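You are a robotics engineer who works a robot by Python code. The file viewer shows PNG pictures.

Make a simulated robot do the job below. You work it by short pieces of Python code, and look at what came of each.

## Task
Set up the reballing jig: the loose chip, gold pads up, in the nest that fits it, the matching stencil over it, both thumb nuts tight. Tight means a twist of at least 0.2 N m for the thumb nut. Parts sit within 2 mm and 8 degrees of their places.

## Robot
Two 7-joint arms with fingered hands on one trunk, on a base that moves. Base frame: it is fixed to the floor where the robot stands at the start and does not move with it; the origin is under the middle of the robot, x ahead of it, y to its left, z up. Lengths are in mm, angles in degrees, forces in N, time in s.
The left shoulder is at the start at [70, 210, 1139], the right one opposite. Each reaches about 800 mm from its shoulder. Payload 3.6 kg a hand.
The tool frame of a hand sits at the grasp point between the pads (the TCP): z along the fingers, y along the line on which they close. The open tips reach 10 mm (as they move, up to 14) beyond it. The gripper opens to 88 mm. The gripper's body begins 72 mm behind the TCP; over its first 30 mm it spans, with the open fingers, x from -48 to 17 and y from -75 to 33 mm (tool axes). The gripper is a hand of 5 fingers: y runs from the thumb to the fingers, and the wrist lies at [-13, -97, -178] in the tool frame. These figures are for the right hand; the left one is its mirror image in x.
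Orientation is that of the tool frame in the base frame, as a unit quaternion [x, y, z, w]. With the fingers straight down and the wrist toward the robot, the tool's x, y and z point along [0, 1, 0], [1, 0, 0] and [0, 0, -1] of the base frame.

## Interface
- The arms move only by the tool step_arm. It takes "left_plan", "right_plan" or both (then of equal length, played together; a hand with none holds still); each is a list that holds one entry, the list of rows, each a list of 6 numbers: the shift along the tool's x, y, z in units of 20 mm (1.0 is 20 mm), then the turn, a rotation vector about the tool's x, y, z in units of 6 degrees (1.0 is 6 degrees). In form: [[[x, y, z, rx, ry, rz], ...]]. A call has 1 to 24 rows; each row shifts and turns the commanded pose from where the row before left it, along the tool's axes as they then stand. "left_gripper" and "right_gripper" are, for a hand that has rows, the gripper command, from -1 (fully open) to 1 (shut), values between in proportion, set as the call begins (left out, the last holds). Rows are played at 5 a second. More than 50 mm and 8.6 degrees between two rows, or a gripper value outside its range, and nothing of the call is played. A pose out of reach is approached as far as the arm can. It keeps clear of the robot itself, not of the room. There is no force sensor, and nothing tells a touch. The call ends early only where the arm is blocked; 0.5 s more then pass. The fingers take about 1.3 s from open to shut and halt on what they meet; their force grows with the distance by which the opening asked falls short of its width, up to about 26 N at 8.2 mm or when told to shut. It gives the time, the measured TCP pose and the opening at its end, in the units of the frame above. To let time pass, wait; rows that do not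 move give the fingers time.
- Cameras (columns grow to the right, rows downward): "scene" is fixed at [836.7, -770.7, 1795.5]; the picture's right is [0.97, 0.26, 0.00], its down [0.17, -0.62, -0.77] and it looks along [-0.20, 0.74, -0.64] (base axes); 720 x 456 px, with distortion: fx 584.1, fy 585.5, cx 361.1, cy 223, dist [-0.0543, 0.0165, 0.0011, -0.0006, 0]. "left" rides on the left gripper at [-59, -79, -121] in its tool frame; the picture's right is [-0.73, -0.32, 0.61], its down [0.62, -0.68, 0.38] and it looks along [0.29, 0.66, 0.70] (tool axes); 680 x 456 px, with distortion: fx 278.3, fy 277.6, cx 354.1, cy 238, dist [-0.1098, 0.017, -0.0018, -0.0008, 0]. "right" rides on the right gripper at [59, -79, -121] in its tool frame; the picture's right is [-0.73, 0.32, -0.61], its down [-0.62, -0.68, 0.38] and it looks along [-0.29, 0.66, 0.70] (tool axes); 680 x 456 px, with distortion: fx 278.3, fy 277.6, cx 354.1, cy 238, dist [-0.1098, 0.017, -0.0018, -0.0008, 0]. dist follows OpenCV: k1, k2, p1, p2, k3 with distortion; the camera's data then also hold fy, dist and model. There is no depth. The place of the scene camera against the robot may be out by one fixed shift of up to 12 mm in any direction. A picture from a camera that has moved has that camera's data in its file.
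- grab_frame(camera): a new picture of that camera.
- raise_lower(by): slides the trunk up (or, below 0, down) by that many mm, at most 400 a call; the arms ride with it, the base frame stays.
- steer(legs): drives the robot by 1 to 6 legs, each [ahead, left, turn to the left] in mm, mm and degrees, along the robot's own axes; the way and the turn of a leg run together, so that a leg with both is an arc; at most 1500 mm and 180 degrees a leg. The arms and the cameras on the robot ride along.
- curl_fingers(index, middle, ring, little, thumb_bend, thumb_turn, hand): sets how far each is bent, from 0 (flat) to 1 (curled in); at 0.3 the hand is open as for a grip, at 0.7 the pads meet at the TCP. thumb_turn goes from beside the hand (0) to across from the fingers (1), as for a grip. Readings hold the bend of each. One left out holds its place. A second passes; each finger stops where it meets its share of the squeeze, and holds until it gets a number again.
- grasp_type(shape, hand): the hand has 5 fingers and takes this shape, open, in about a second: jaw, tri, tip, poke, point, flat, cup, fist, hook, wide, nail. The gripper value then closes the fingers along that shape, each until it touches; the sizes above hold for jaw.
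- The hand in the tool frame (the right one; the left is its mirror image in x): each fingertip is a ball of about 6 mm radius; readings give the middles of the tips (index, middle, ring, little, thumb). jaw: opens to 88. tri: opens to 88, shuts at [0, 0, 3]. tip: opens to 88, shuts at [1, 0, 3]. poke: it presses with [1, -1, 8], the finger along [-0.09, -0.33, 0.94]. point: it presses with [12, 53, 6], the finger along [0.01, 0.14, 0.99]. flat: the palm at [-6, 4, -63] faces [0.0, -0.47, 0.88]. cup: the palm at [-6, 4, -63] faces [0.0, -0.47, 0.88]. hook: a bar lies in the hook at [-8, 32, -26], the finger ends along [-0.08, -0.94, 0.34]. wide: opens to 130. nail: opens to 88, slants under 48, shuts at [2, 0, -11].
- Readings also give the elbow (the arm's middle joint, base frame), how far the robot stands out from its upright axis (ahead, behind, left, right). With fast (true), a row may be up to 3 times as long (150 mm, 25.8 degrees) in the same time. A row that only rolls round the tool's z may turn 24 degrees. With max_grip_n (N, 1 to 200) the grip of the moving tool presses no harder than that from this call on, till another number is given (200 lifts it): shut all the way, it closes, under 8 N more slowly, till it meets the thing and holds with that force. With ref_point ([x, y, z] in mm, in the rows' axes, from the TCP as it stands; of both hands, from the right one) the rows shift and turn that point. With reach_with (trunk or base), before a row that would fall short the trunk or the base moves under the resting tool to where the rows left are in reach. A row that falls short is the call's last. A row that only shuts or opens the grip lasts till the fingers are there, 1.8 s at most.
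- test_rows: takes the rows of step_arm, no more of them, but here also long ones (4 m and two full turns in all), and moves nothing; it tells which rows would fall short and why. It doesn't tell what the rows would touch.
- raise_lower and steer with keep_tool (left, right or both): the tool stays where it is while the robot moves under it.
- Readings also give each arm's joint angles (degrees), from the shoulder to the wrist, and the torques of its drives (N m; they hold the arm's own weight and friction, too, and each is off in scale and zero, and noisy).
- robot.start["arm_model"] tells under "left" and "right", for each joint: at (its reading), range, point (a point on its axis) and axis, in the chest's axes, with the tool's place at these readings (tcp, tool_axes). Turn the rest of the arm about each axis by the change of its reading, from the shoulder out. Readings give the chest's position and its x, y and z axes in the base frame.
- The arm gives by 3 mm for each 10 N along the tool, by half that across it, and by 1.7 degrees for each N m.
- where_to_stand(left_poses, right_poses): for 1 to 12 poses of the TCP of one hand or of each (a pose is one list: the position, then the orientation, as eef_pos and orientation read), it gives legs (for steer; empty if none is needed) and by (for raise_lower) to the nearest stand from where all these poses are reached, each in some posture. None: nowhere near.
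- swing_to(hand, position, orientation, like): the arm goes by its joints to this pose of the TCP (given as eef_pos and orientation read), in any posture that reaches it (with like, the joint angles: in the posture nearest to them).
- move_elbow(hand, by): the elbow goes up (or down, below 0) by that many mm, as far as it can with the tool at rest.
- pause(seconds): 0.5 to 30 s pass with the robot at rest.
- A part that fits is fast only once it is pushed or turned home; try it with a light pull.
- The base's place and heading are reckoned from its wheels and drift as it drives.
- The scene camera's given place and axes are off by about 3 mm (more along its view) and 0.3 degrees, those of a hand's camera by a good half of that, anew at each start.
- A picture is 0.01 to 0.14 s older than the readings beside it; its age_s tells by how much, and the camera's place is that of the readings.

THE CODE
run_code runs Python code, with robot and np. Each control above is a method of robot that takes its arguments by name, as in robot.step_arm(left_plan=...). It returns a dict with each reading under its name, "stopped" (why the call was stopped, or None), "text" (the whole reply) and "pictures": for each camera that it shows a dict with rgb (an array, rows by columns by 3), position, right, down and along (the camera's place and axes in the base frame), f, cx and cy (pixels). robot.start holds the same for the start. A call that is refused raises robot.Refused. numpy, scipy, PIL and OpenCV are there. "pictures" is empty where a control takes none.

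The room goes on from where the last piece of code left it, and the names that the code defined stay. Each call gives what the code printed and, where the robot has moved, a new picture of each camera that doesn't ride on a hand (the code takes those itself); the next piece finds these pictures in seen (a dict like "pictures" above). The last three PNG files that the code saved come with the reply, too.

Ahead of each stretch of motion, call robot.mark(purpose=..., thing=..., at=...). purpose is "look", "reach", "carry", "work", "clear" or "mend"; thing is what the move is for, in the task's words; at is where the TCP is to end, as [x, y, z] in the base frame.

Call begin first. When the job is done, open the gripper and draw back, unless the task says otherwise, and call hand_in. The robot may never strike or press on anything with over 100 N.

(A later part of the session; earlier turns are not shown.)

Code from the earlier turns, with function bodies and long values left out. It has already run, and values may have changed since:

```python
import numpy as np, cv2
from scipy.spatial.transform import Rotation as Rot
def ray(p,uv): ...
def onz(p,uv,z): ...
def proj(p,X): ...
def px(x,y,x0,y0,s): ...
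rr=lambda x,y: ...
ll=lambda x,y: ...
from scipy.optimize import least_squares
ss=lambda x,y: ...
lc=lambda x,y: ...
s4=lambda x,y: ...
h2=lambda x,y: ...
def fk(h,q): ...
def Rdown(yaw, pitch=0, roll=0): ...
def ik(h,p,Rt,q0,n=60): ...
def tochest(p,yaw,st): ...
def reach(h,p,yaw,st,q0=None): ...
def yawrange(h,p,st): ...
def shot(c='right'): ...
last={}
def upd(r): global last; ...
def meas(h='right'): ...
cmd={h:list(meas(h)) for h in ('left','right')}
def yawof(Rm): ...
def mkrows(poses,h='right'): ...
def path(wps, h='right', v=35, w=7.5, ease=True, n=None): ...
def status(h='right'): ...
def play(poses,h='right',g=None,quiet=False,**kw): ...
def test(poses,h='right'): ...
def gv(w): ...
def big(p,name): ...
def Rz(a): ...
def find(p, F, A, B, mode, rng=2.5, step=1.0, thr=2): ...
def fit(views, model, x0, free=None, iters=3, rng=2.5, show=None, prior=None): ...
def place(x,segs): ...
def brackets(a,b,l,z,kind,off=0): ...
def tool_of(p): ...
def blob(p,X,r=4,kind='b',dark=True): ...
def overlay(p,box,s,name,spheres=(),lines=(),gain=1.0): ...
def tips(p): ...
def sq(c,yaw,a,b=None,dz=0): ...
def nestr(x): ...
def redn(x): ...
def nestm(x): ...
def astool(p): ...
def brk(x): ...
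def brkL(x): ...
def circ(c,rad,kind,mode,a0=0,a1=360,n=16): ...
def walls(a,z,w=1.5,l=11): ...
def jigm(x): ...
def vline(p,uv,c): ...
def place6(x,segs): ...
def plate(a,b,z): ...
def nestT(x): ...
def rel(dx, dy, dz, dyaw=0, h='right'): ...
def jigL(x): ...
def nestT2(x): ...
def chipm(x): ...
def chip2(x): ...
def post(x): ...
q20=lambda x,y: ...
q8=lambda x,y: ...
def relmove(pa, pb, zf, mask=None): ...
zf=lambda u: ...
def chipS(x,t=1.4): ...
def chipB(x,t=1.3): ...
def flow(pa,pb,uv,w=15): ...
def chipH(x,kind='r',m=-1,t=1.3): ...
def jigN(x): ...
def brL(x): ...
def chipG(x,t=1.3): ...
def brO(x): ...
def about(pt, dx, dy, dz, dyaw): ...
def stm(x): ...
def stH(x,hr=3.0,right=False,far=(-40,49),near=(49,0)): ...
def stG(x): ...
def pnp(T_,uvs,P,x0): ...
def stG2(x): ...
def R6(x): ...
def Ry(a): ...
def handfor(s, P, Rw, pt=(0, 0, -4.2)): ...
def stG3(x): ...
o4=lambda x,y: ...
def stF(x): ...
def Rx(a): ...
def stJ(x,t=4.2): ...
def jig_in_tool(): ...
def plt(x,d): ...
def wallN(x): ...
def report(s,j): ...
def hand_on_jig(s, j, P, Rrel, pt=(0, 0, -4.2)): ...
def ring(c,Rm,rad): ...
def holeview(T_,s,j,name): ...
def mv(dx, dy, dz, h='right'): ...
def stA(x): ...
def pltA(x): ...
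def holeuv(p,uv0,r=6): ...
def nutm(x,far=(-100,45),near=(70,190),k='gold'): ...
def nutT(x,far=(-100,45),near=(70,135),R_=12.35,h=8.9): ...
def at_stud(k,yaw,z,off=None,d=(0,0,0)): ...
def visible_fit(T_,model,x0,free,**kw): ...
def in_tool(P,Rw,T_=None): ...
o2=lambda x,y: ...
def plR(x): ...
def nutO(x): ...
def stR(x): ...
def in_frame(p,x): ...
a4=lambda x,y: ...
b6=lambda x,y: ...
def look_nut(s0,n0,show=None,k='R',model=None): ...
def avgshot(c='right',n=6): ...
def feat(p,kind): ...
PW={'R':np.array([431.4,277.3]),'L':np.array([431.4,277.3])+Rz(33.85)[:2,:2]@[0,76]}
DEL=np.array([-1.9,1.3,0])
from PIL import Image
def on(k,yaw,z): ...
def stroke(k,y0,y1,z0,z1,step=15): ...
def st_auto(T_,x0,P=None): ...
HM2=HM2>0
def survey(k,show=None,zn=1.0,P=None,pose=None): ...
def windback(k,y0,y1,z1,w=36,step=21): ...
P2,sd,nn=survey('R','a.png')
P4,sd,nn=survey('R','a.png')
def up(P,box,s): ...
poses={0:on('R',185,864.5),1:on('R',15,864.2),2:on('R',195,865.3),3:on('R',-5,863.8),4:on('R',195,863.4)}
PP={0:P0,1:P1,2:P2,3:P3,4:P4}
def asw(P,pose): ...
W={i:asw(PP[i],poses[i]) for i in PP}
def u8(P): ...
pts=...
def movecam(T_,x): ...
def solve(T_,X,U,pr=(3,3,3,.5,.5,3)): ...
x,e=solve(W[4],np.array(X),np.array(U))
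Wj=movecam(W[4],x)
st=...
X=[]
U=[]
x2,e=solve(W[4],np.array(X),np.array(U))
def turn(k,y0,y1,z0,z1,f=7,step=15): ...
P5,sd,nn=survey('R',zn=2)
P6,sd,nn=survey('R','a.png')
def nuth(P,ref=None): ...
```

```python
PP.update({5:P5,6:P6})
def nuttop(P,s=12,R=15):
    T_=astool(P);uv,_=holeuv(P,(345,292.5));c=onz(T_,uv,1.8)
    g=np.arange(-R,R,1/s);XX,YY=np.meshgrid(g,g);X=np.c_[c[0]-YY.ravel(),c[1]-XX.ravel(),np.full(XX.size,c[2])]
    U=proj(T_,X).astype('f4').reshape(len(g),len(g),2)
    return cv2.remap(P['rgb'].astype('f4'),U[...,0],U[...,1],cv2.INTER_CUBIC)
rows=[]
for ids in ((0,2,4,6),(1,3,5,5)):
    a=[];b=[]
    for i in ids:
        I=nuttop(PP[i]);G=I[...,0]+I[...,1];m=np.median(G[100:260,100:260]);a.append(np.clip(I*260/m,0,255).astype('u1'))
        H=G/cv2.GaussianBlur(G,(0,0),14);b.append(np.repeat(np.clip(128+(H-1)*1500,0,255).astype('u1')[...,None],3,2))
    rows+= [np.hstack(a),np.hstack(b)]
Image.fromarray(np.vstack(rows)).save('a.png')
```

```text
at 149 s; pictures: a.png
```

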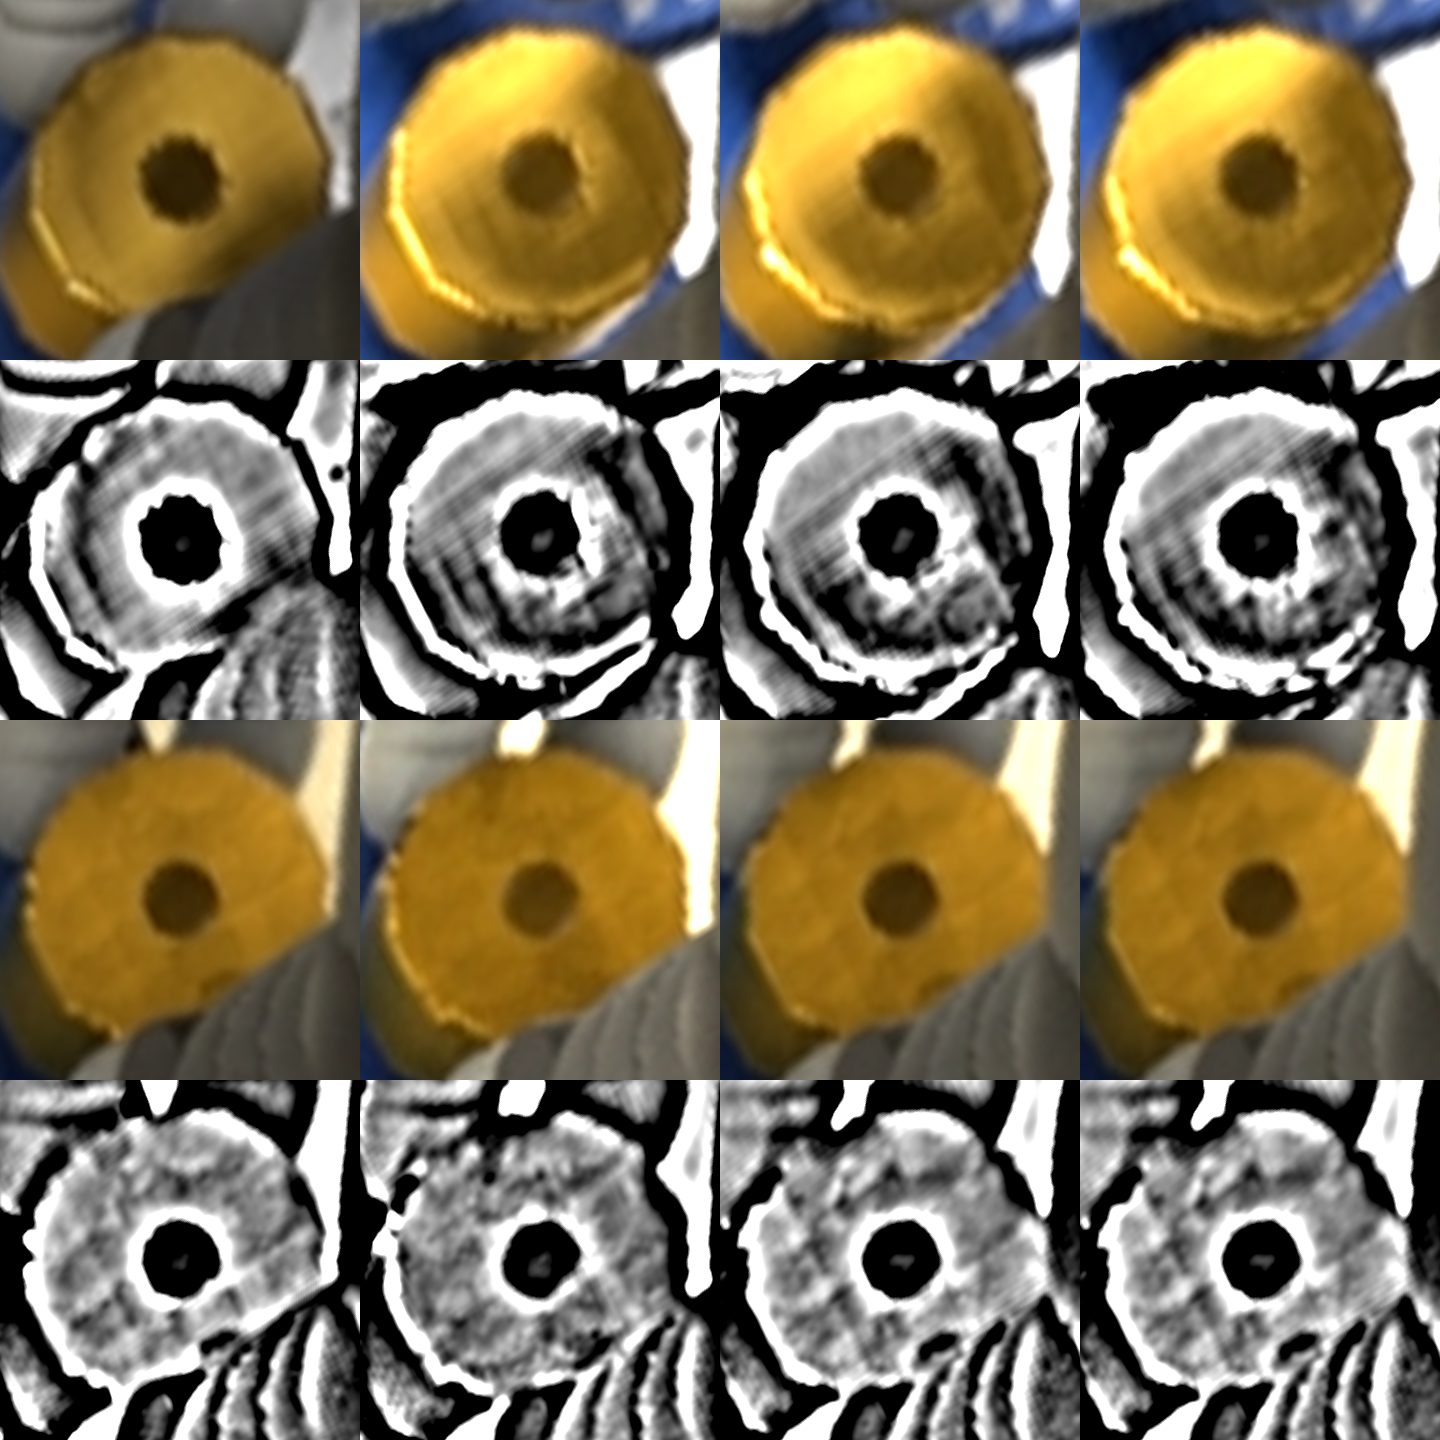

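```python
def polar(P,sig=(3,22)):
    I=nuttop(P);G=np.log(I[...,0]+I[...,1]+1);g=np.arange(-15,15,1/12);XX,YY=np.meshgrid(g,g);r=np.hypot(XX,YY)
    M=((r>4.3)&(r<10.6)&(I[...,0]-I[...,2]>.45*I[...,0])).astype('u1');M=cv2.erode(M,np.ones((13,13),'u1')).astype('f4')
    M*=(I[...,0]<245)
    bl=lambda s:cv2.GaussianBlur(G*M,(0,0),s)/(cv2.GaussianBlur(M,(0,0),s)+1e-6)
    H=(bl(sig[0])-bl(sig[1]))*M
    th=np.radians(np.arange(360));rr=np.arange(4.5,10.5,.25);mx=(180+12*rr[:,None]*np.cos(th)).astype('f4');my=(180+12*rr[:,None]*np.sin(th)).astype('f4')
    return cv2.remap(H.astype('f4'),mx,my,cv2.INTER_LINEAR),cv2.remap(M,mx,my,cv2.INTER_NEAREST),H
def corr(a,b):
    A,Ma,_=a;B,Mb,_=b;o=[]
    for s in range(360):
        Bs,Ms=np.roll(B,-s,1),np.roll(Mb,-s,1);m=(Ma*Ms)>0;o.append(np.corrcoef(A[m],Bs[m])[0,1])
    o=np.array(o);pk=[i for i in np.argsort(-o) if o[i]>=o[i-1] and o[i]>=o[(i+1)%360]][:3];return [(int(i),round(o[i],2)) for i in pk]
PL={i:polar(PP[i],(3,14)) for i in PP}
for a,b in ((1,3),(1,5),(3,5),(0,1),(2,3),(4,5),(0,2),(2,4),(4,6),(2,6)): print(a,b,corr(PL[a],PL[b]))
Image.fromarray(np.vstack([np.hstack([np.clip(128+PL[i][2]*4000,0,255).astype('u1') for i in ids]) for ids in ((0,2,4,6),(1,3,5,5))])).save('a.png')
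# 12-gon phase from the outline
def phase(P):
    I=nuttop(P);F=(I[...,0]-I[...,2])/(I.sum(2)+30);th=np.radians(np.arange(-140,20,1.));rr=np.arange(10.5,14,.05)
    pr=cv2.remap(F.astype('f4'),(180+12*rr[:,None]*np.cos(th)).astype('f4'),(180+12*rr[:,None]*np.sin(th)).astype('f4'),cv2.INTER_CUBIC)
    r=rr[np.argmin(np.gradient(cv2.GaussianBlur(pr,(0,0),2),axis=0),0)];r=r-np.polyval(np.polyfit(th,r,4),th);z=(np.clip(r,-.4,.4)*np.exp(12j*th)).mean()
    return round(np.degrees(np.angle(z))/12,1),round(abs(z)*2,2)
print({i:phase(PP[i]) for i in PP})
```

```text
1 3 [(354, np.float64(0.37)), (303, np.float64(0.13)), (68, np.float64(0.13))]
1 5 [(0, np.float64(0.79)), (317, np.float64(0.16)), (232, np.float64(0.11))]
3 5 [(4, np.float64(0.31)), (328, np.float64(0.21)), (291, np.float64(0.14))]
0 1 [(5, np.float64(0.4)), (235, np.float64(0.05)), (147, np.float64(0.04))]
2 3 [(190, np.float64(0.15)), (34, np.float64(0.12)), (247, np.float64(0.11))]
4 5 [(65, np.float64(0.15)), (342, np.float64(0.06)), (33, np.float64(0.06))]
0 2 [(289, np.float64(0.44)), (287, np.float64(0.44)), (291, np.float64(0.44))]
2 4 [(12, np.float64(0.71)), (270, np.float64(0.05)), (268, np.float64(0.04))]
4 6 [(4, np.float64(0.69)), (94, np.float64(0.11)), (90, np.float64(0.11))]
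2 6 [(0, np.float64(0.8)), (90, np.float64(0.16)), (270, np.float64(-0.08))]
{0: (np.float64(-9.6), np.float64(0.09)), 1: (np.float64(10.8), np.float64(0.16)), 2: (np.float64(-12.2), np.float64(0.03)), 3: (np.float64(9.5), np.float64(0.2)), 4: (np.float64(3.2), np.float64(0.23)), 5: (np.float64(-3.8), np.float64(0.08)), 6: (np.float64(2.0), np.float64(0.19))}
at 149 s; pictures: a.png
```

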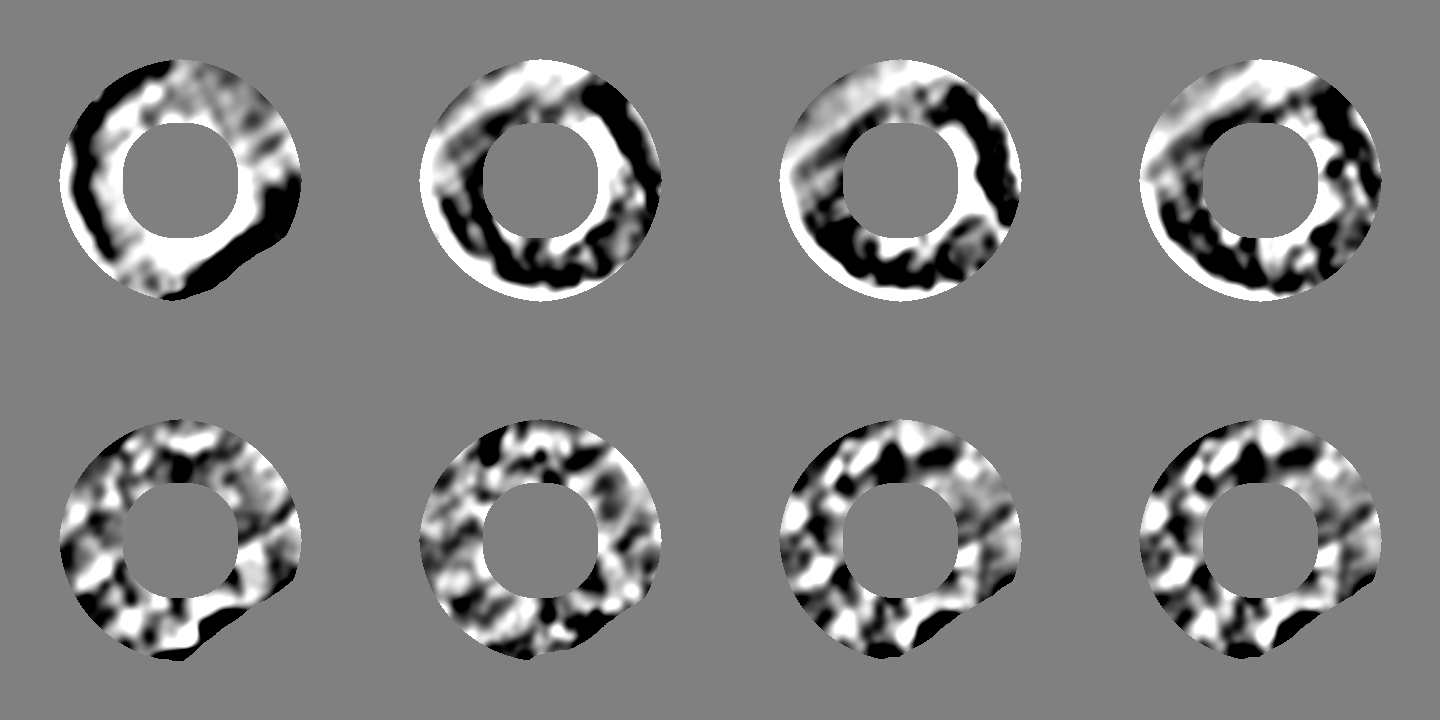

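```python
_feat3=feat
def feat(p,kind):
    if kind=='lg':
        I=p['rgb'].astype(float);return 40*np.log(I[...,0]+I[...,1]+60)
    if kind=='gn':
        I=p['rgb'].astype(float);return 60*(I[...,0]-I[...,2])/(I.sum(2)+30)
    return _feat3(p,kind)
def base_segs(T_,x0,dim):
    a,b,t=dim;C=R6(x0).T@(T_['position']-np.array(x0[:3]));segs=[]
    stc=proj(T_,np.array([[27,-52,14],[27,52,14],[-27,52,14],[-27,-52,14],[27,-52,9],[27,52,9],[-27,52,9],[-27,-52,9]])@R6(x0).T+x0[:3]);m=HM2.astype('u1').copy()
    cv2.fillConvexPoly(m,cv2.convexHull(stc.astype(np.int32)),1);cv2.fillPoly(m,[np.array([(305,315),(330,310),(340,362),(305,345)],np.int32)],1);m=cv2.dilate(m,np.ones((9,9),'u1'))
    for j,(A,B_,nrm,d) in enumerate((((1,-1),(1,1),(1,0),a),((1,1),(-1,1),(0,1),b),((-1,1),(-1,-1),(-1,0),a),((-1,-1),(1,-1),(0,-1),b))):
        z=-1 if C[:2]@np.array(nrm)>d else 0;A=np.array([*A,z],float);B_=np.array([*B_,z],float);n=int(np.linalg.norm((B_-A)*dim)/8)
        for i in range(n):
            P,Q=A+(B_-A)*(i+(.1 if i else .4))/n,A+(B_-A)*(i+(.9 if i<n-1 else .6))/n
            uv=proj(T_,np.array([P,Q])*dim@R6(x0).T+x0[:3]).round().astype(int)
            if (uv>5).all() and (uv[:,0]<674).all() and (uv[:,1]<450).all() and not m[uv[:,1],uv[:,0]].any(): segs.append((P,Q))
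    return segs
def basefit(P,pose,k,dim=(41,61,14.5),free=(0,1,2,3),show=None,jy=34):
    T_=astool(P);p,Rm=pose;yw=yawof(Rm);c=Rz(-yw)@(np.r_[PW[k],835.5]-p)+DEL
    x0=np.r_[c-Rz(jy-yw)@np.array([0,-38 if k=='R' else 38,0]),jy-yw,0,0,dim];segs=base_segs(T_,x0[:6],np.array(dim))
    model=lambda x:place6(x[:6],[(A*x[6:9],B*x[6:9],'gray',-1) for A,B in segs])
    x,e,n=fit([T_],model,x0,free,iters=5,rng=4,show=show)
    return x,e,n,T_
poses.update({5:on('R',0,862.8),6:on('R',195,863.0)})
for i in range(7):
    x,e,n,T_=basefit(PP[i],poses[i],'R',show={6:'a.png',5:'b.png'}.get(i));yw=yawof(poses[i][1])
    sd=x[:3]+Rz(x[3])@[0,-38,0];uv,_=holeuv(PP[i],(345,292.5))
    zs=np.arange(20,40,.02);d=np.linalg.norm(proj(T_,sd+zs[:,None]*[0,0,1])-uv,axis=1)
    print(i,'stud',sd.round(2),'jigyaw %.2f'%((x[3]+yw+180)%360-180),'rms %.2f'%e,n,'nut top over base %.2f miss %.2f'%(zs[d.argmin()],d.min()))
```

```text
0 stud [ -3.97   1.67 -27.18] jigyaw 33.92 rms 0.29 161 nut top over base 31.54 miss 0.04
1 stud [ -1.69   0.81 -28.45] jigyaw 33.56 rms 0.18 216 nut top over base 31.24 miss 1.05
2 stud [ -2.95   1.35 -28.19] jigyaw 33.75 rms 0.18 156 nut top over base 30.94 miss 1.23
3 stud [ -3.96   1.13 -25.46] jigyaw 32.70 rms 0.14 224 nut top over base 29.26 miss 0.67
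4 stud [ -1.03   1.05 -27.74] jigyaw 32.77 rms 0.15 156 nut top over base 30.58 miss 1.85
5 stud [ -2.39  -1.03 -25.35] jigyaw 33.24 rms 0.11 218 nut top over base 28.82 miss 0.83
6 stud [ -3.2    2.2  -26.55] jigyaw 33.24 rms 0.12 156 nut top over base 30.30 miss 1.55
at 149 s; pictures: b.png, a.png
```

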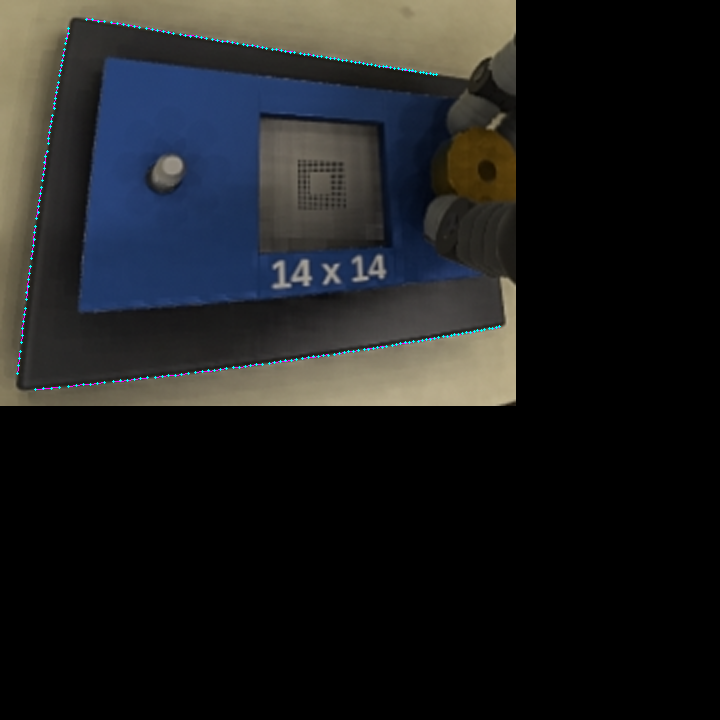

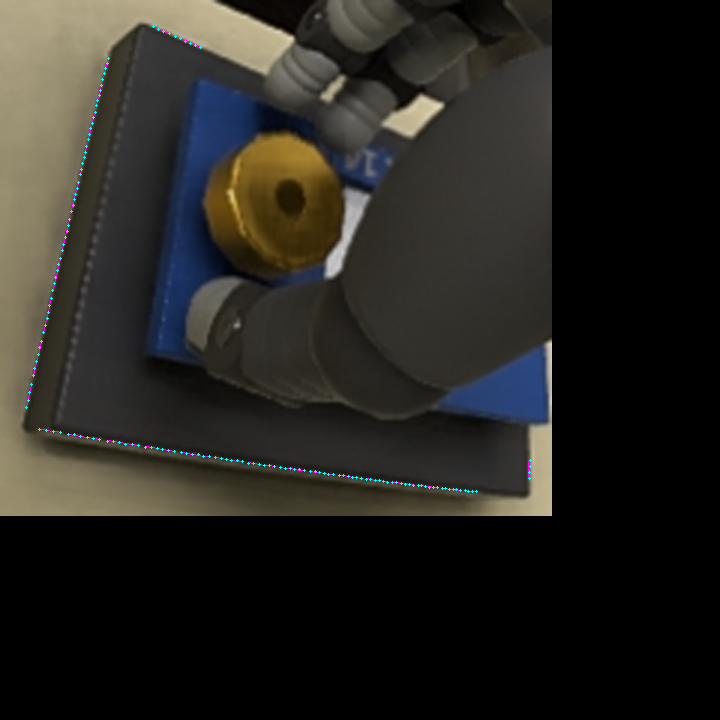

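```python
LOG=[]
def gauge(k,P=None):
    P=P or avgshot(n=3);pose=tuple(cmd['right']);x,e,n,T_=basefit(P,pose,k,jy=JY);yw=yawof(pose[1])
    sd=x[:3]+Rz(x[3])@[0,-38 if k=='R' else 38,0];uv,_=holeuv(P,proj(T_,[sd+[0,0,HN]])[0])
    zs=np.arange(20,40,.02);d=np.linalg.norm(proj(T_,sd+zs[:,None]*[0,0,1])-uv,axis=1);h=zs[d.argmin()];jy=(x[3]+yw+180)%360-180
    wd=pose[0]+Rz(yw)@(sd-DEL)
    print('t %.0f yaw %.0f z %.1f stud'%(last['time'],yw,pose[0][2]),sd.round(1),'world',wd[:2].round(1),'jigyaw %.2f rms %.2f | nut %.2f miss %.2f'%(jy,e,h,d.min()),'phase',[float(v) for v in phase(P)],'tq7',last['right_joint torques'][6],'w',last['right_gripper_width'])
    LOG.append((P,pose,h,jy));return h,jy,wd
JY=33.2;HN=29.5
def windback(k,y0,y1,z1,w=34,step=22):
    z0=cmd['right'][0][2]
    return play([tuple(cmd['right'])]+stroke(k,y0,y1,z0,z1,step),g=gv(w),quiet=True)
def turn(k,y0,y1,z0,z1,f=7,step=15):
    return play([on(k,y0,z0)]+stroke(k,y0,y1,z0,z1,step),g=1,max_grip_n=f,quiet=True)
z=863.0
for i in range(3):
    r=turn('R',195,0,z,z-.45,7,16);z-=.45
    if r['stopped']: break
    h,jy,wd=gauge('R')
    if abs(jy-JY)>2.5: break
    r=windback('R',0,195,z)
    if r['stopped']: break
    h,jy,wd=gauge('R');HN-=.42
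Image.fromarray(np.hstack([up(L[0],(290,245,385,345),5) for L in LOG[1::2]])).save('a.png')
```

```text
t 153 yaw 0 z 862.5 stud [ -4.2  -0.7 -26.1] world [428.3 276.3] jigyaw 32.98 rms 0.14 | nut 28.48 miss 0.91 phase [-2.2, 0.09] tq7 -0.07 w 15.1
t 157 yaw -165 z 862.5 stud [ -1.6  -2.9 -27.6] world [428.8 280. ] jigyaw 32.91 rms 0.19 | nut 30.44 miss 7.86 phase [2.9, 0.2] tq7 0.01 w 34.7
t 162 yaw 0 z 862.1 stud [ -4.2  -1.8 -25.5] world [428.3 275.2] jigyaw 31.54 rms 0.10 | nut 27.72 miss 0.68 phase [-3.2, 0.08] tq7 0.14 w 16.4
t 166 yaw -165 z 862.1 stud [  0.8  -3.5 -28.4] world [426.3 280. ] jigyaw 31.45 rms 0.18 | nut 29.18 miss 3.79 phase [8.6, 0.17] tq7 0.0 w 34.2
t 170 yaw 0 z 861.6 stud [ -4.7   1.2 -25.3] world [427.8 278.2] jigyaw 30.70 rms 0.10 | nut 27.42 miss 1.03 phase [12.3, 0.19] tq7 0.25 w 17.2
t 174 yaw -165 z 861.6 stud [ -3.5  -0.3 -21. ] world [431.3 278. ] jigyaw 33.53 rms 0.68 | nut 27.24 miss 4.80 phase [14.9, 0.1] tq7 0.05 w 32.6
at 174 s; pictures: scene, a.png
```

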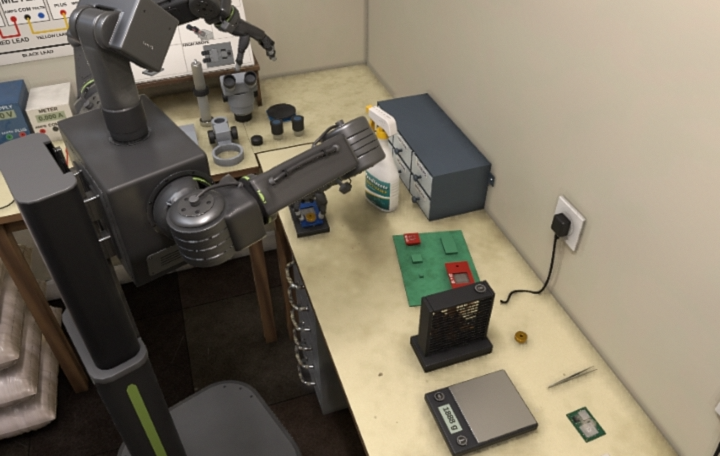

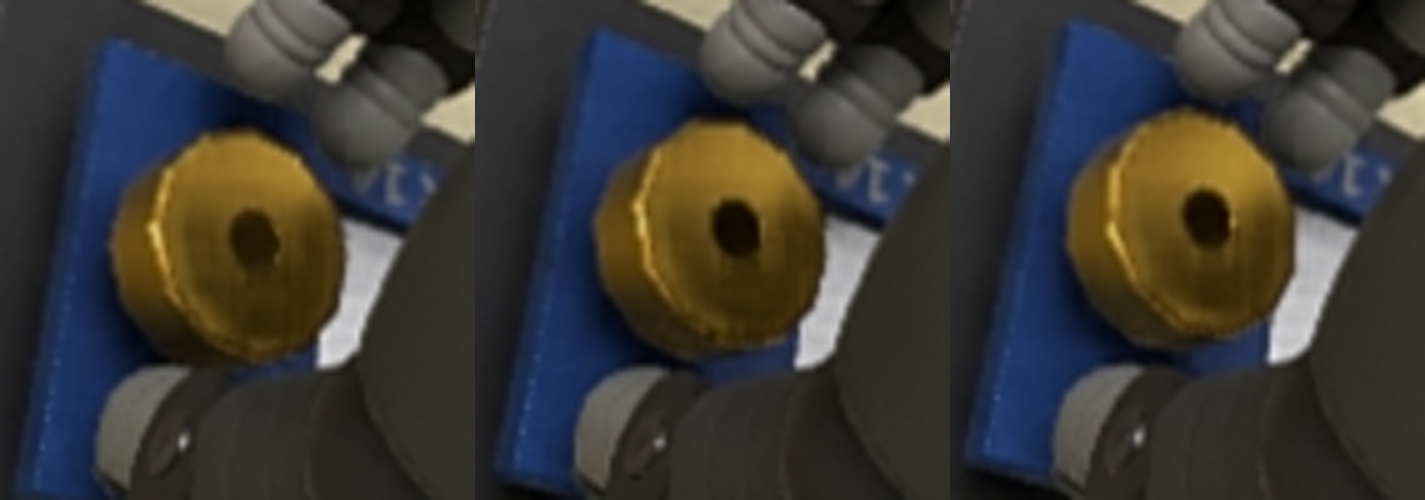

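```python
def findhole(P,uv0=(345,293),R=14):
    I=P['rgb'].astype('f4');G=I[...,0];s=cv2.GaussianBlur(G,(0,0),2)-np.minimum.reduce([np.roll(cv2.GaussianBlur(G,(0,0),1),(int(round(9*np.sin(a))),int(round(8*np.cos(a)))),(0,1)) for a in np.arange(8)*np.pi/4])
    x0,y0=int(uv0[0])-R,int(uv0[1])-R;w=s[y0:y0+2*R,x0:x0+2*R];j,i=np.unravel_index(w.argmin(),w.shape);return holeuv(P,(x0+i,y0+j))[0]
def gauge2(k,P,pose,hn,jy0,show=None):
    T_=astool(P);p,Rm=pose;yw=yawof(Rm);uv=findhole(P);c=onz(T_,uv,835.5+hn-p[2]);wd0=p+Rz(yw)@(c-DEL)
    sv=PW[k].copy();PW[k]=wd0[:2];best=None
    for j in (jy0,jy0-2,jy0+2):
        try:
            x,e,n,_=basefit(P,pose,k,jy=j,show=show if j==jy0 else None)
            if best is None or e<best[1]-.02: best=(x,e)
        except Exception as ex: pass
    PW[k]=sv;x,e=best
    sd=x[:3]+Rz(x[3])@[0,-38 if k=='R' else 38,0]
    zs=np.arange(20,40,.02);d=np.linalg.norm(proj(T_,sd+zs[:,None]*[0,0,1])-uv,axis=1);h=zs[d.argmin()];jy=(x[3]+yw+180)%360-180
    print('yaw %.0f z %.1f nut in tool'%(yw,p[2]),c.round(1),'world',wd0[:2].round(1),'| base z %.1f jigyaw %.2f rms %.2f | nut %.2f miss %.2f'%(sd[2]+p[2],jy,e,h,d.min()))
    return h,jy,wd0[:2]
for i,hn in zip(range(7),(31,30.5,30.5,30,30,29.6,29.6)): gauge2('R',PP[i],poses[i],hn,33.3)
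for L,hn,j in zip(LOG,(29.2,29.2,28.7,28.7,28.3,28.3),(33,33,31.5,31.5,30.7,30.7)): gauge2('R',L[0],L[1],hn,j,'a.png')
Image.fromarray(np.hstack([up(L[0],(290,245,385,345),5) for L in LOG[0::2]])).save('b.png')
```

```text
yaw -175 z 864.5 nut in tool [-2.5  0.4  2. ] world [431.7 277.1] | base z 838.0 jigyaw 33.98 rms 0.20 | nut 31.26 miss 0.11
yaw 15 z 864.2 nut in tool [-1.4 -0.1  1.8] world [432.4 277.2] | base z 835.7 jigyaw 33.55 rms 0.10 | nut 31.28 miss 1.07
yaw -165 z 865.3 nut in tool [-2.  -0.2  0.7] world [431.  277.6] | base z 837.1 jigyaw 33.75 rms 0.18 | nut 30.94 miss 1.24
yaw -5 z 863.8 nut in tool [-2.4  0.4  1.7] world [431.3 277.5] | base z 838.3 jigyaw 32.70 rms 0.14 | nut 29.26 miss 0.66
yaw -165 z 863.4 nut in tool [-1.1 -0.1  2.1] world [430.2 277.3] | base z 835.7 jigyaw 32.77 rms 0.15 | nut 30.54 miss 1.86
yaw 0 z 862.8 nut in tool [-1.4 -1.3  2.3] world [431.1 275.7] | base z 837.5 jigyaw 33.24 rms 0.11 | nut 28.82 miss 0.83
yaw -165 z 863.0 nut in tool [-2.6  0.7  2.1] world [430.6 276.8] | base z 836.4 jigyaw 33.24 rms 0.12 | nut 30.30 miss 1.55
yaw 0 z 862.5 nut in tool [-3.7 -0.5  2.2] world [428.8 276.5] | base z 836.5 jigyaw 32.98 rms 0.14 | nut 28.48 miss 0.91
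yaw -165 z 862.5 nut in tool [-4.3  2.9  2.2] world [432.8 275.1] | base z 835.1 jigyaw 32.95 rms 0.13 | nut 29.62 miss 1.71
yaw 0 z 862.1 nut in tool [-3.9 -1.6  2.1] world [428.6 275.4] | base z 836.5 jigyaw 31.53 rms 0.19 | nut 27.74 miss 0.69
yaw -165 z 862.1 nut in tool [-2.5  2.7  2.1] world [431.  274.9] | base z 834.0 jigyaw 31.48 rms 0.19 | nut 29.28 miss 2.05
yaw 0 z 861.6 nut in tool [-4.4  1.6  2.2] world [428.1 278.6] | base z 836.3 jigyaw 30.70 rms 0.16 | nut 27.46 miss 1.02
yaw -165 z 861.6 nut in tool [-1.8  3.7  2.2] world [430.6 273.7] | base z 833.5 jigyaw 30.86 rms 0.24 | nut 28.80 miss 2.03
at 174 s; pictures: a.png, b.png
```

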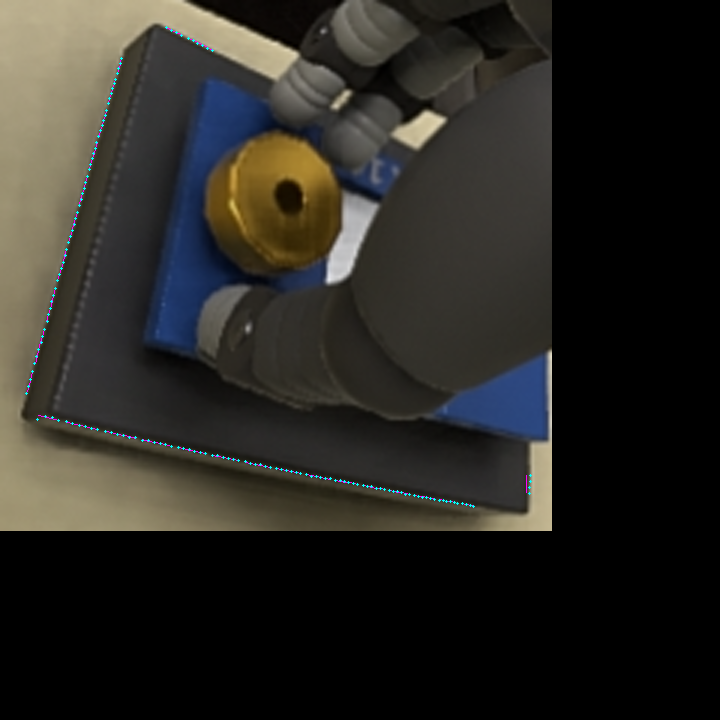

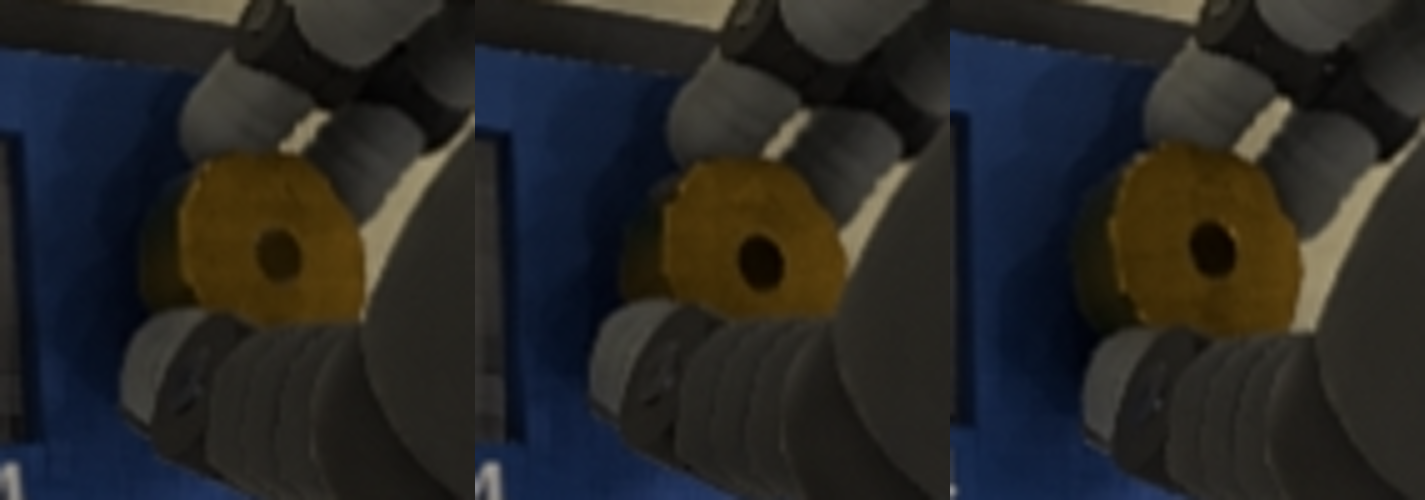

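```python
allv=[(PP[i],poses[i]) for i in range(7)]+[(L[0],L[1]) for L in LOG]
for P,pose in allv:
    p,Rm=tool_of(P);print('yaw %.0f'%yawof(pose[1]),(p-pose[0]).round(1),np.degrees(Rot.from_matrix(Rm@pose[1].T).as_rotvec()).round(2))
status()
# camera against the room, relative to P2 / P5
st=[((14,175),821),((466,368),835),((15,44),0),((303,188),0),((447,62),820),((540,108),950),((600,190),900),((645,85),1100),((76,411),821),((269,436),821)]
def flow2(pa,pb,uv,w=9,R=7):
    ga=cv2.cvtColor(u8(pa)['rgb'],cv2.COLOR_RGB2GRAY).astype('f4');gb=cv2.cvtColor(u8(pb)['rgb'],cv2.COLOR_RGB2GRAY).astype('f4')
    pad=lambda g:cv2.copyMakeBorder(cv2.GaussianBlur(g,(0,0),.7),30,30,30,30,cv2.BORDER_REPLICATE);ga,gb=pad(ga),pad(gb);x,y=int(uv[0])+30,int(uv[1])+30
    m=cv2.matchTemplate(gb[y-w-R:y+w+R+1,x-w-R:x+w+R+1],ga[y-w:y+w+1,x-w:x+w+1],cv2.TM_CCOEFF_NORMED);m=cv2.resize(m,None,fx=10,fy=10,interpolation=cv2.INTER_CUBIC);j,i=np.unravel_index(m.argmax(),m.shape)
    return np.array([(i+.5)/10-.5-R,(j+.5)/10-.5-R]),m.max()
for P,pose in [allv[j] for j in (4,6,8,10,12)]:
    X=[];U=[]
    for uv,z in st:
        d,q=flow2(P2,P,uv,R=9)
        if q>.7: X.append(onz(W[2],uv,z) if z<900 else ray(W[2],uv)[0]+ray(W[2],uv)[1]/np.linalg.norm(ray(W[2],uv)[1])*900);U.append(np.array(uv)+d)
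    Wc=asw(P,pose);x2,e=solve(Wc,np.array(X),np.array(U));Wr=movecam(Wc,x2);uv=findhole(P)
    print('cam vs room',x2.round(2),round(e,2),len(X),'b1',onz(Wr,np.array(pts['b1'][0])+flow2(P2,P,pts['b1'][0],5,12)[0],835.5).round(1),'nut@865',onz(Wr,uv,865).round(1))
```

```text
yaw -175 [-0.5  1.   4. ] [ 0.29  0.01 -0.06]
yaw 15 [-0.9 -0.6  2.5] [0.18 0.14 0.26]
yaw -165 [-0.5 -0.7  3.7] [-0.24  0.06  0.15]
yaw -5 [ 0.4 -1.7  4. ] [-0.14 -0.24  0.19]
yaw -165 [ 0.2 -0.4  3.9] [ 0.01 -0.16  0.27]
yaw 0 [-0.8 -0.6  2.7] [ 0.09  0.11 -0.25]
yaw -165 [-0.6  0.2  3.8] [ 0.    0.04 -0.19]
yaw 0 [-0.1  1.7  6.5] [-0.14 -0.42 -0.06]
yaw -165 [-2.8  1.3  4.7] [-0.03 -0.17  0.17]
yaw 0 [-1.1  0.9  5.2] [-0.07  0.03 -0.1 ]
yaw -165 [-3.3 -0.   5.7] [-0.02  0.05  0.11]
yaw 0 [-3.2 -1.8  5.5] [ 0.01 -0.22 -0.01]
yaw -165 [-3.4  2.   4.1] [-0.01  0.05 -0.07]
t 174.2 stop None pos [428.  277.7 866.8] cmd [430.1 276.  861.6] yaw -165.0 roterr [ 0.07  0.09 -0.05] w 32.6 tips [6.6, 22.6, 3.1] [0.6, -23.7, 2.4]
cam vs room [ 0.31 -0.38  1.38  0.28 -0.14  0.14] 0.11 10 b1 [408.2 235.3 835.5] nut@865 [429.1 277.5 865. ]
cam vs room [-0.78  0.31  0.68  0.26 -0.02 -0.34] 0.14 10 b1 [408.1 235.3 835.5] nut@865 [429.3 277.3 865. ]
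cam vs room [-1.35  1.24  1.59  0.25 -0.09 -0.05] 0.39 10 b1 [408.9 235.1 835.5] nut@865 [430.5 276.7 865. ]
cam vs room [-1.74  0.63  2.41  0.25  0.   -0.08] 0.48 10 b1 [405.  234.9 835.5] nut@865 [428.1 276.  865. ]
cam vs room [-2.78  2.29  1.62  0.25  0.11 -0.14] 0.51 8 b1 [403.5 235.8 835.5] nut@865 [427.5 276.1 865. ]
at 174 s; pictures: none, as the robot has not moved
```

```python
for rows in ([[0,0,0,0,0,0]],[[0,0,.02,0,0,1.5]]*10,[[0,0,0,0,0,1.5]]*10,[[0,0,.02,0,0,1]]*15):
    print(robot.test_rows(right_plan=[rows])['text'])
tips=np.array(last['right_fingertips']);print((cmd['right'][0]+tips@cmd['right'][1].T).round(1))
print(last['robot x, y, heading'],last['chest position'],last['right_joint angles'])
print(last['text'])
```

```text
every row is in reach
right fingertips at the last pose, as now bent (base frame): [[407.0, 264.0, 863.0], [403.0, 278.0, 863.0], [428.0, 299.0, 913.0], [426.0, 308.0, 918.0], [450.0, 283.0, 863.0]]
every row is in reach
right fingertips at the last pose, as now bent (base frame): [[415.0, 297.0, 859.0], [428.0, 301.0, 859.0], [449.0, 276.0, 909.0], [458.0, 278.0, 914.0], [433.0, 254.0, 859.0]]
every row is in reach
right fingertips at the last pose, as now bent (base frame): [[415.0, 297.0, 863.0], [428.0, 301.0, 863.0], [449.0, 276.0, 913.0], [458.0, 278.0, 918.0], [433.0, 254.0, 863.0]]
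every row is in reach
right fingertips at the last pose, as now bent (base frame): [[415.0, 297.0, 857.0], [428.0, 301.0, 857.0], [449.0, 276.0, 907.0], [458.0, 278.0, 912.0], [433.0, 254.0, 857.0]]
[[410.  263.8 858.5]
 [406.7 276.9 858.2]
 [430.1 297.5 908.5]
 [429.7 306.1 913.2]
 [453.1 281.6 859.2]]
[210.8, -105.8, 52.8] [213.5, -100.0, 1198.4] [96.0, 0.1, -132.0, 71.7, -21.7, 55.8, 72.0]
time: 174.2
left_eef_pos: [237.8, 464.2, 1166.2]
left_orientation: [0.319, 0.948, -0.002, 0.001]
left_gripper_width: 87.8
left_shape: jaw
left_bend: [0.3, 0.3, 0.3, 0.3, 0.3, 0.97]
left_fingertips: [[-4.5, 49.3, 1.4], [9.8, 50.1, 2.1], [22.6, 50.4, 0.0], [35.2, 47.9, -16.1], [-0.1, -50.2, 1.0]]
left_joint angles: [124.3, 77.8, -99.0, 118.9, 83.8, -80.1, 41.7]
left_joint torques: [7.33, -5.46, 5.93, -1.47, -0.48, 0.32, 0.17]
left_elbow: [-98.8, 321.2, 1249.9]
right_eef_pos: [428.0, 277.7, 866.8]
right_orientation: [0.793, -0.609, -0.001, 0.0]
right_gripper_width: 32.6
right_shape: tri
right_bend: [0.54, 0.55, 0.95, 0.97, 0.56, 1.0]
right_fingertips: [[6.6, 22.6, 3.1], [-6.9, 22.4, 3.4], [-20.7, -5.6, -46.9], [-29.1, -7.4, -51.6], [0.6, -23.7, 2.4]]
right_joint angles: [96.0, 0.1, -132.0, 71.7, -21.7, 55.8, 72.0]
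right_joint torques: [14.12, 1.0, 5.18, -1.01, 0.25, 0.32, 0.05]
right_elbow: [593.4, 81.6, 1212.0]
right joints allow a turn about the tool's z of: [210.0, -40.0]
trunk travel left (down, up): [-735.0, 205.0]
robot x, y, heading: [210.8, -105.8, 52.8]
stands out: [577.0, 267.0, 573.0, 274.0]
chest position: [213.5, -100.0, 1198.4]
chest axes: [[0.6052, 0.7961, -0.0027], [-0.7961, 0.6052, -0.0017], [0.0003, 0.0032, 1.0]]
at 174 s; pictures: scene
```

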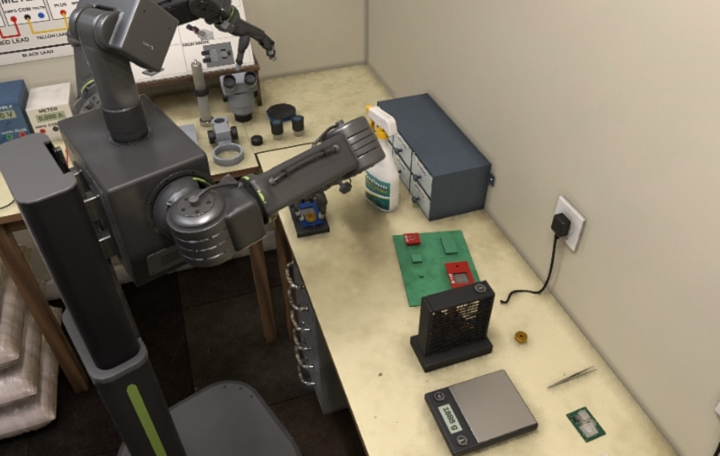

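```python
def aim(h='right'):
    t=robot.test_rows(**{h+'_plan':[[[0,0,0,0,0,0]]]})['text'];X=np.array(eval(t[t.index('[['):t.rindex(']]')+2]))
    return (X-np.array(last[h+'_fingertips'])@cmd[h][1].T).mean(0)
def gauge(k,centre=False,show=None):
    global JY
    P=avgshot(n=3);pose=tuple(cmd['right']);T_=astool(P);p,Rm=pose;yw=yawof(Rm);uv=findhole(P);sv=PW[k].copy();c=onz(T_,uv,1.5);best=None
    for dz in (0,-2):
      for j in (JY,JY-2.5):
        cc=onz(T_,uv,1.5+dz);pz=p.copy();pz[2]=835.5+HN-cc[2];PW[k]=(p+Rz(yw)@(cc-DEL))[:2]
        try:
            x,e,n,_=basefit(P,(pz,Rm),k,jy=j,show=show)
            if best is None or e<best[1]-.02: best=(x,e)
        except Exception as ex: pass
    PW[k]=sv;x,e=best;sd=x[:3]+Rz(x[3])@[0,-38 if k=='R' else 38,0]
    zs=np.arange(20,40,.02);d=np.linalg.norm(proj(T_,sd+zs[:,None]*[0,0,1])-uv,axis=1);h=zs[d.argmin()];jy=(x[3]+yw+180)%360-180
    c=onz(T_,uv,sd[2]+HN);wd=p+Rz(yw)@(c-DEL)
    print('t %.0f yaw %.0f z %.1f nut in tool'%(last['time'],yw,p[2]),c.round(1),'world',wd[:2].round(1),'| jigyaw %.2f rms %.2f | nut %.2f miss %.1f'%(jy,e,h,d.min()),'ph',[float(v) for v in phase(P)],'tq7',last['right_joint torques'][6],'w',last['right_gripper_width'],'aim',(aim()-p).round(1))
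    LOG.append((P,pose,h,jy));dj=jy-JY
    if e<.35: JY=jy
    if centre and e<.35: PW[k]=wd[:2]
    return dj,p[2]+c[2]-1.6,e
JY=30.8;HN=28.15
dj,z,e=gauge('R',True);print(PW['R'],z)
def turn3(k,ys,z,f=7):
    for i in range(len(ys)-1):
        z0=z-(ys[0]-ys[i])*.8/360;z1=z-(ys[0]-ys[i+1])*.8/360
        r=play(([on(k,ys[0],z)] if i==0 else [])+stroke(k,ys[i],ys[i+1],z0,z1,15),g=1,max_grip_n=f,quiet=True)
        if r['stopped']: return False
        dj,_,e=gauge(k)
        if abs(dj)>2 or e>.4: return False
    return True
```

```text
t 174 yaw -165 z 861.6 nut in tool [-0.4  2.7 -0.1] world [429.  274.3] | jigyaw 30.86 rms 0.23 | nut 28.84 miss 2.0 ph [12.9, 0.06] tq7 0.05 w 32.6 aim [-3.1  1.2  4.4]
[428.99 274.32] 859.987566619268
at 174 s; pictures: scene
```

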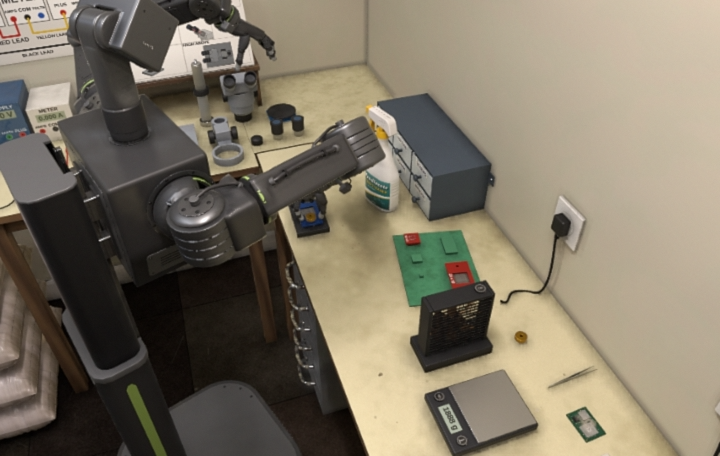

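```python
play([on('R',195,z)],quiet=True)
ok=turn3('R',[195,130,65,0],z);print(ok)
Image.fromarray(np.hstack([up(L[0],(290,245,385,345),5) for L in LOG[-3:]])).save('a.png')
```

```text
t 177 yaw 130 z 859.8 nut in tool [-3.   0.6  3.6] world [429.2 273.5] | jigyaw 30.64 rms 0.15 | nut 28.88 miss 0.1 ph [-5.8, 0.08] tq7 -0.02 w 16.5 aim [-2.6  0.4  4.2]
t 179 yaw 65 z 859.7 nut in tool [-3.1  0.1  3. ] world [428.8 273.6] | jigyaw 30.45 rms 0.18 | nut 28.68 miss 0.8 ph [-9.7, 0.17] tq7 0.09 w 16.5 aim [-2.9  0.7  4.4]
t 181 yaw 0 z 859.6 nut in tool [-3.4  1.2  4.7] world [427.9 275.3] | jigyaw 31.04 rms 0.09 | nut 26.68 miss 0.7 ph [3.5, 0.08] tq7 -0.02 w 17.7 aim [-3.4  0.8  4.2]
True
at 181 s; pictures: scene, a.png
```

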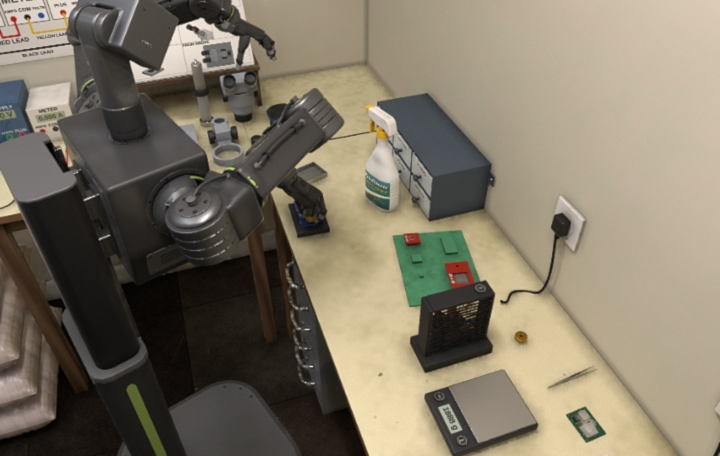

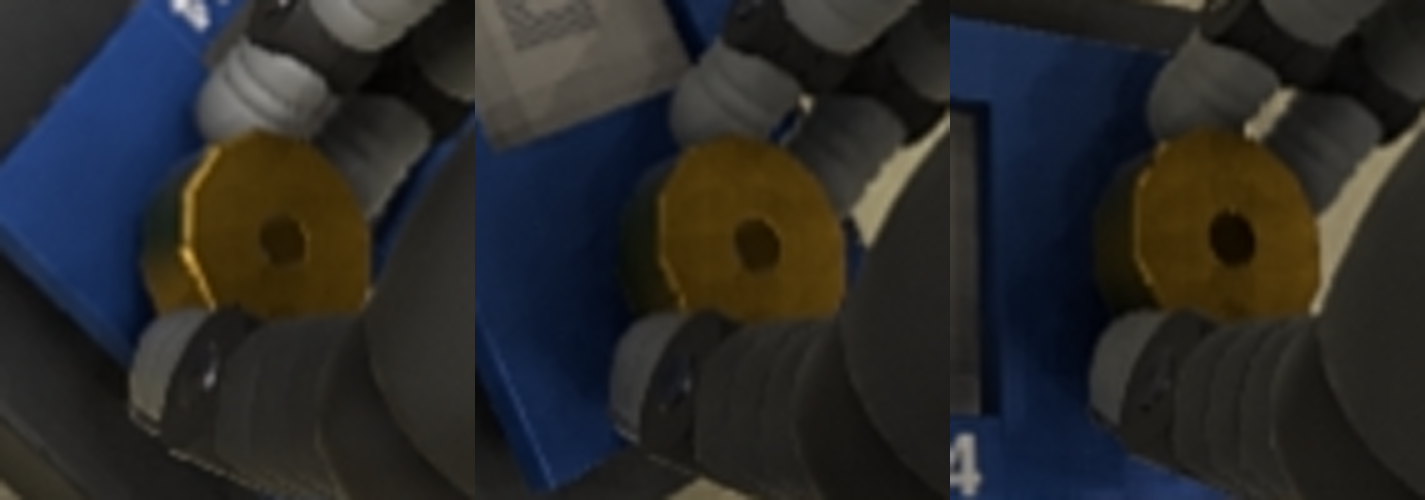

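```python
HN=27.6;z=859.6
PW['R']=np.array([428.6,274.3])
r=windback('R',0,195,z,w=37,step=20)
dj,z2,e=gauge('R');print(z2)
ok=turn3('R',[195,130,65,0],z);print(ok)
Image.fromarray(np.hstack([up(L[0],(295,250,380,340),4) for L in LOG[-4:]])).save('a.png')
```

```text
t 185 yaw -165 z 859.6 nut in tool [-3.7 -0.   1.4] world [429.9 274.9] | jigyaw 30.69 rms 0.19 | nut 28.22 miss 1.7 ph [4.9, 0.12] tq7 0.07 w 36.0 aim [-3.4  1.3  4.6]
859.409143884955
t 188 yaw 130 z 859.5 nut in tool [-4.6 -0.3  2.6] world [430.5 272.8] | jigyaw 30.61 rms 0.12 | nut 28.00 miss 0.3 ph [14.4, 0.06] tq7 0.0 w 15.6 aim [-3.1  1.4  4.5]
t 190 yaw 65 z 859.3 nut in tool [-3.6 -0.1  3.2] world [428.3 273. ] | jigyaw 30.65 rms 0.19 | nut 27.94 miss 0.5 ph [10.3, 0.09] tq7 -0.04 w 17.4 aim [-3.5  1.4  4.7]
t 192 yaw 0 z 859.2 nut in tool [-4.1  0.8  3.8] world [426.8 274.9] | jigyaw 30.48 rms 0.16 | nut 26.50 miss 0.9 ph [2.5, 0.12] tq7 -0.1 w 17.9 aim [-3.   1.8  4.8]
True
at 192 s; pictures: scene, a.png
```

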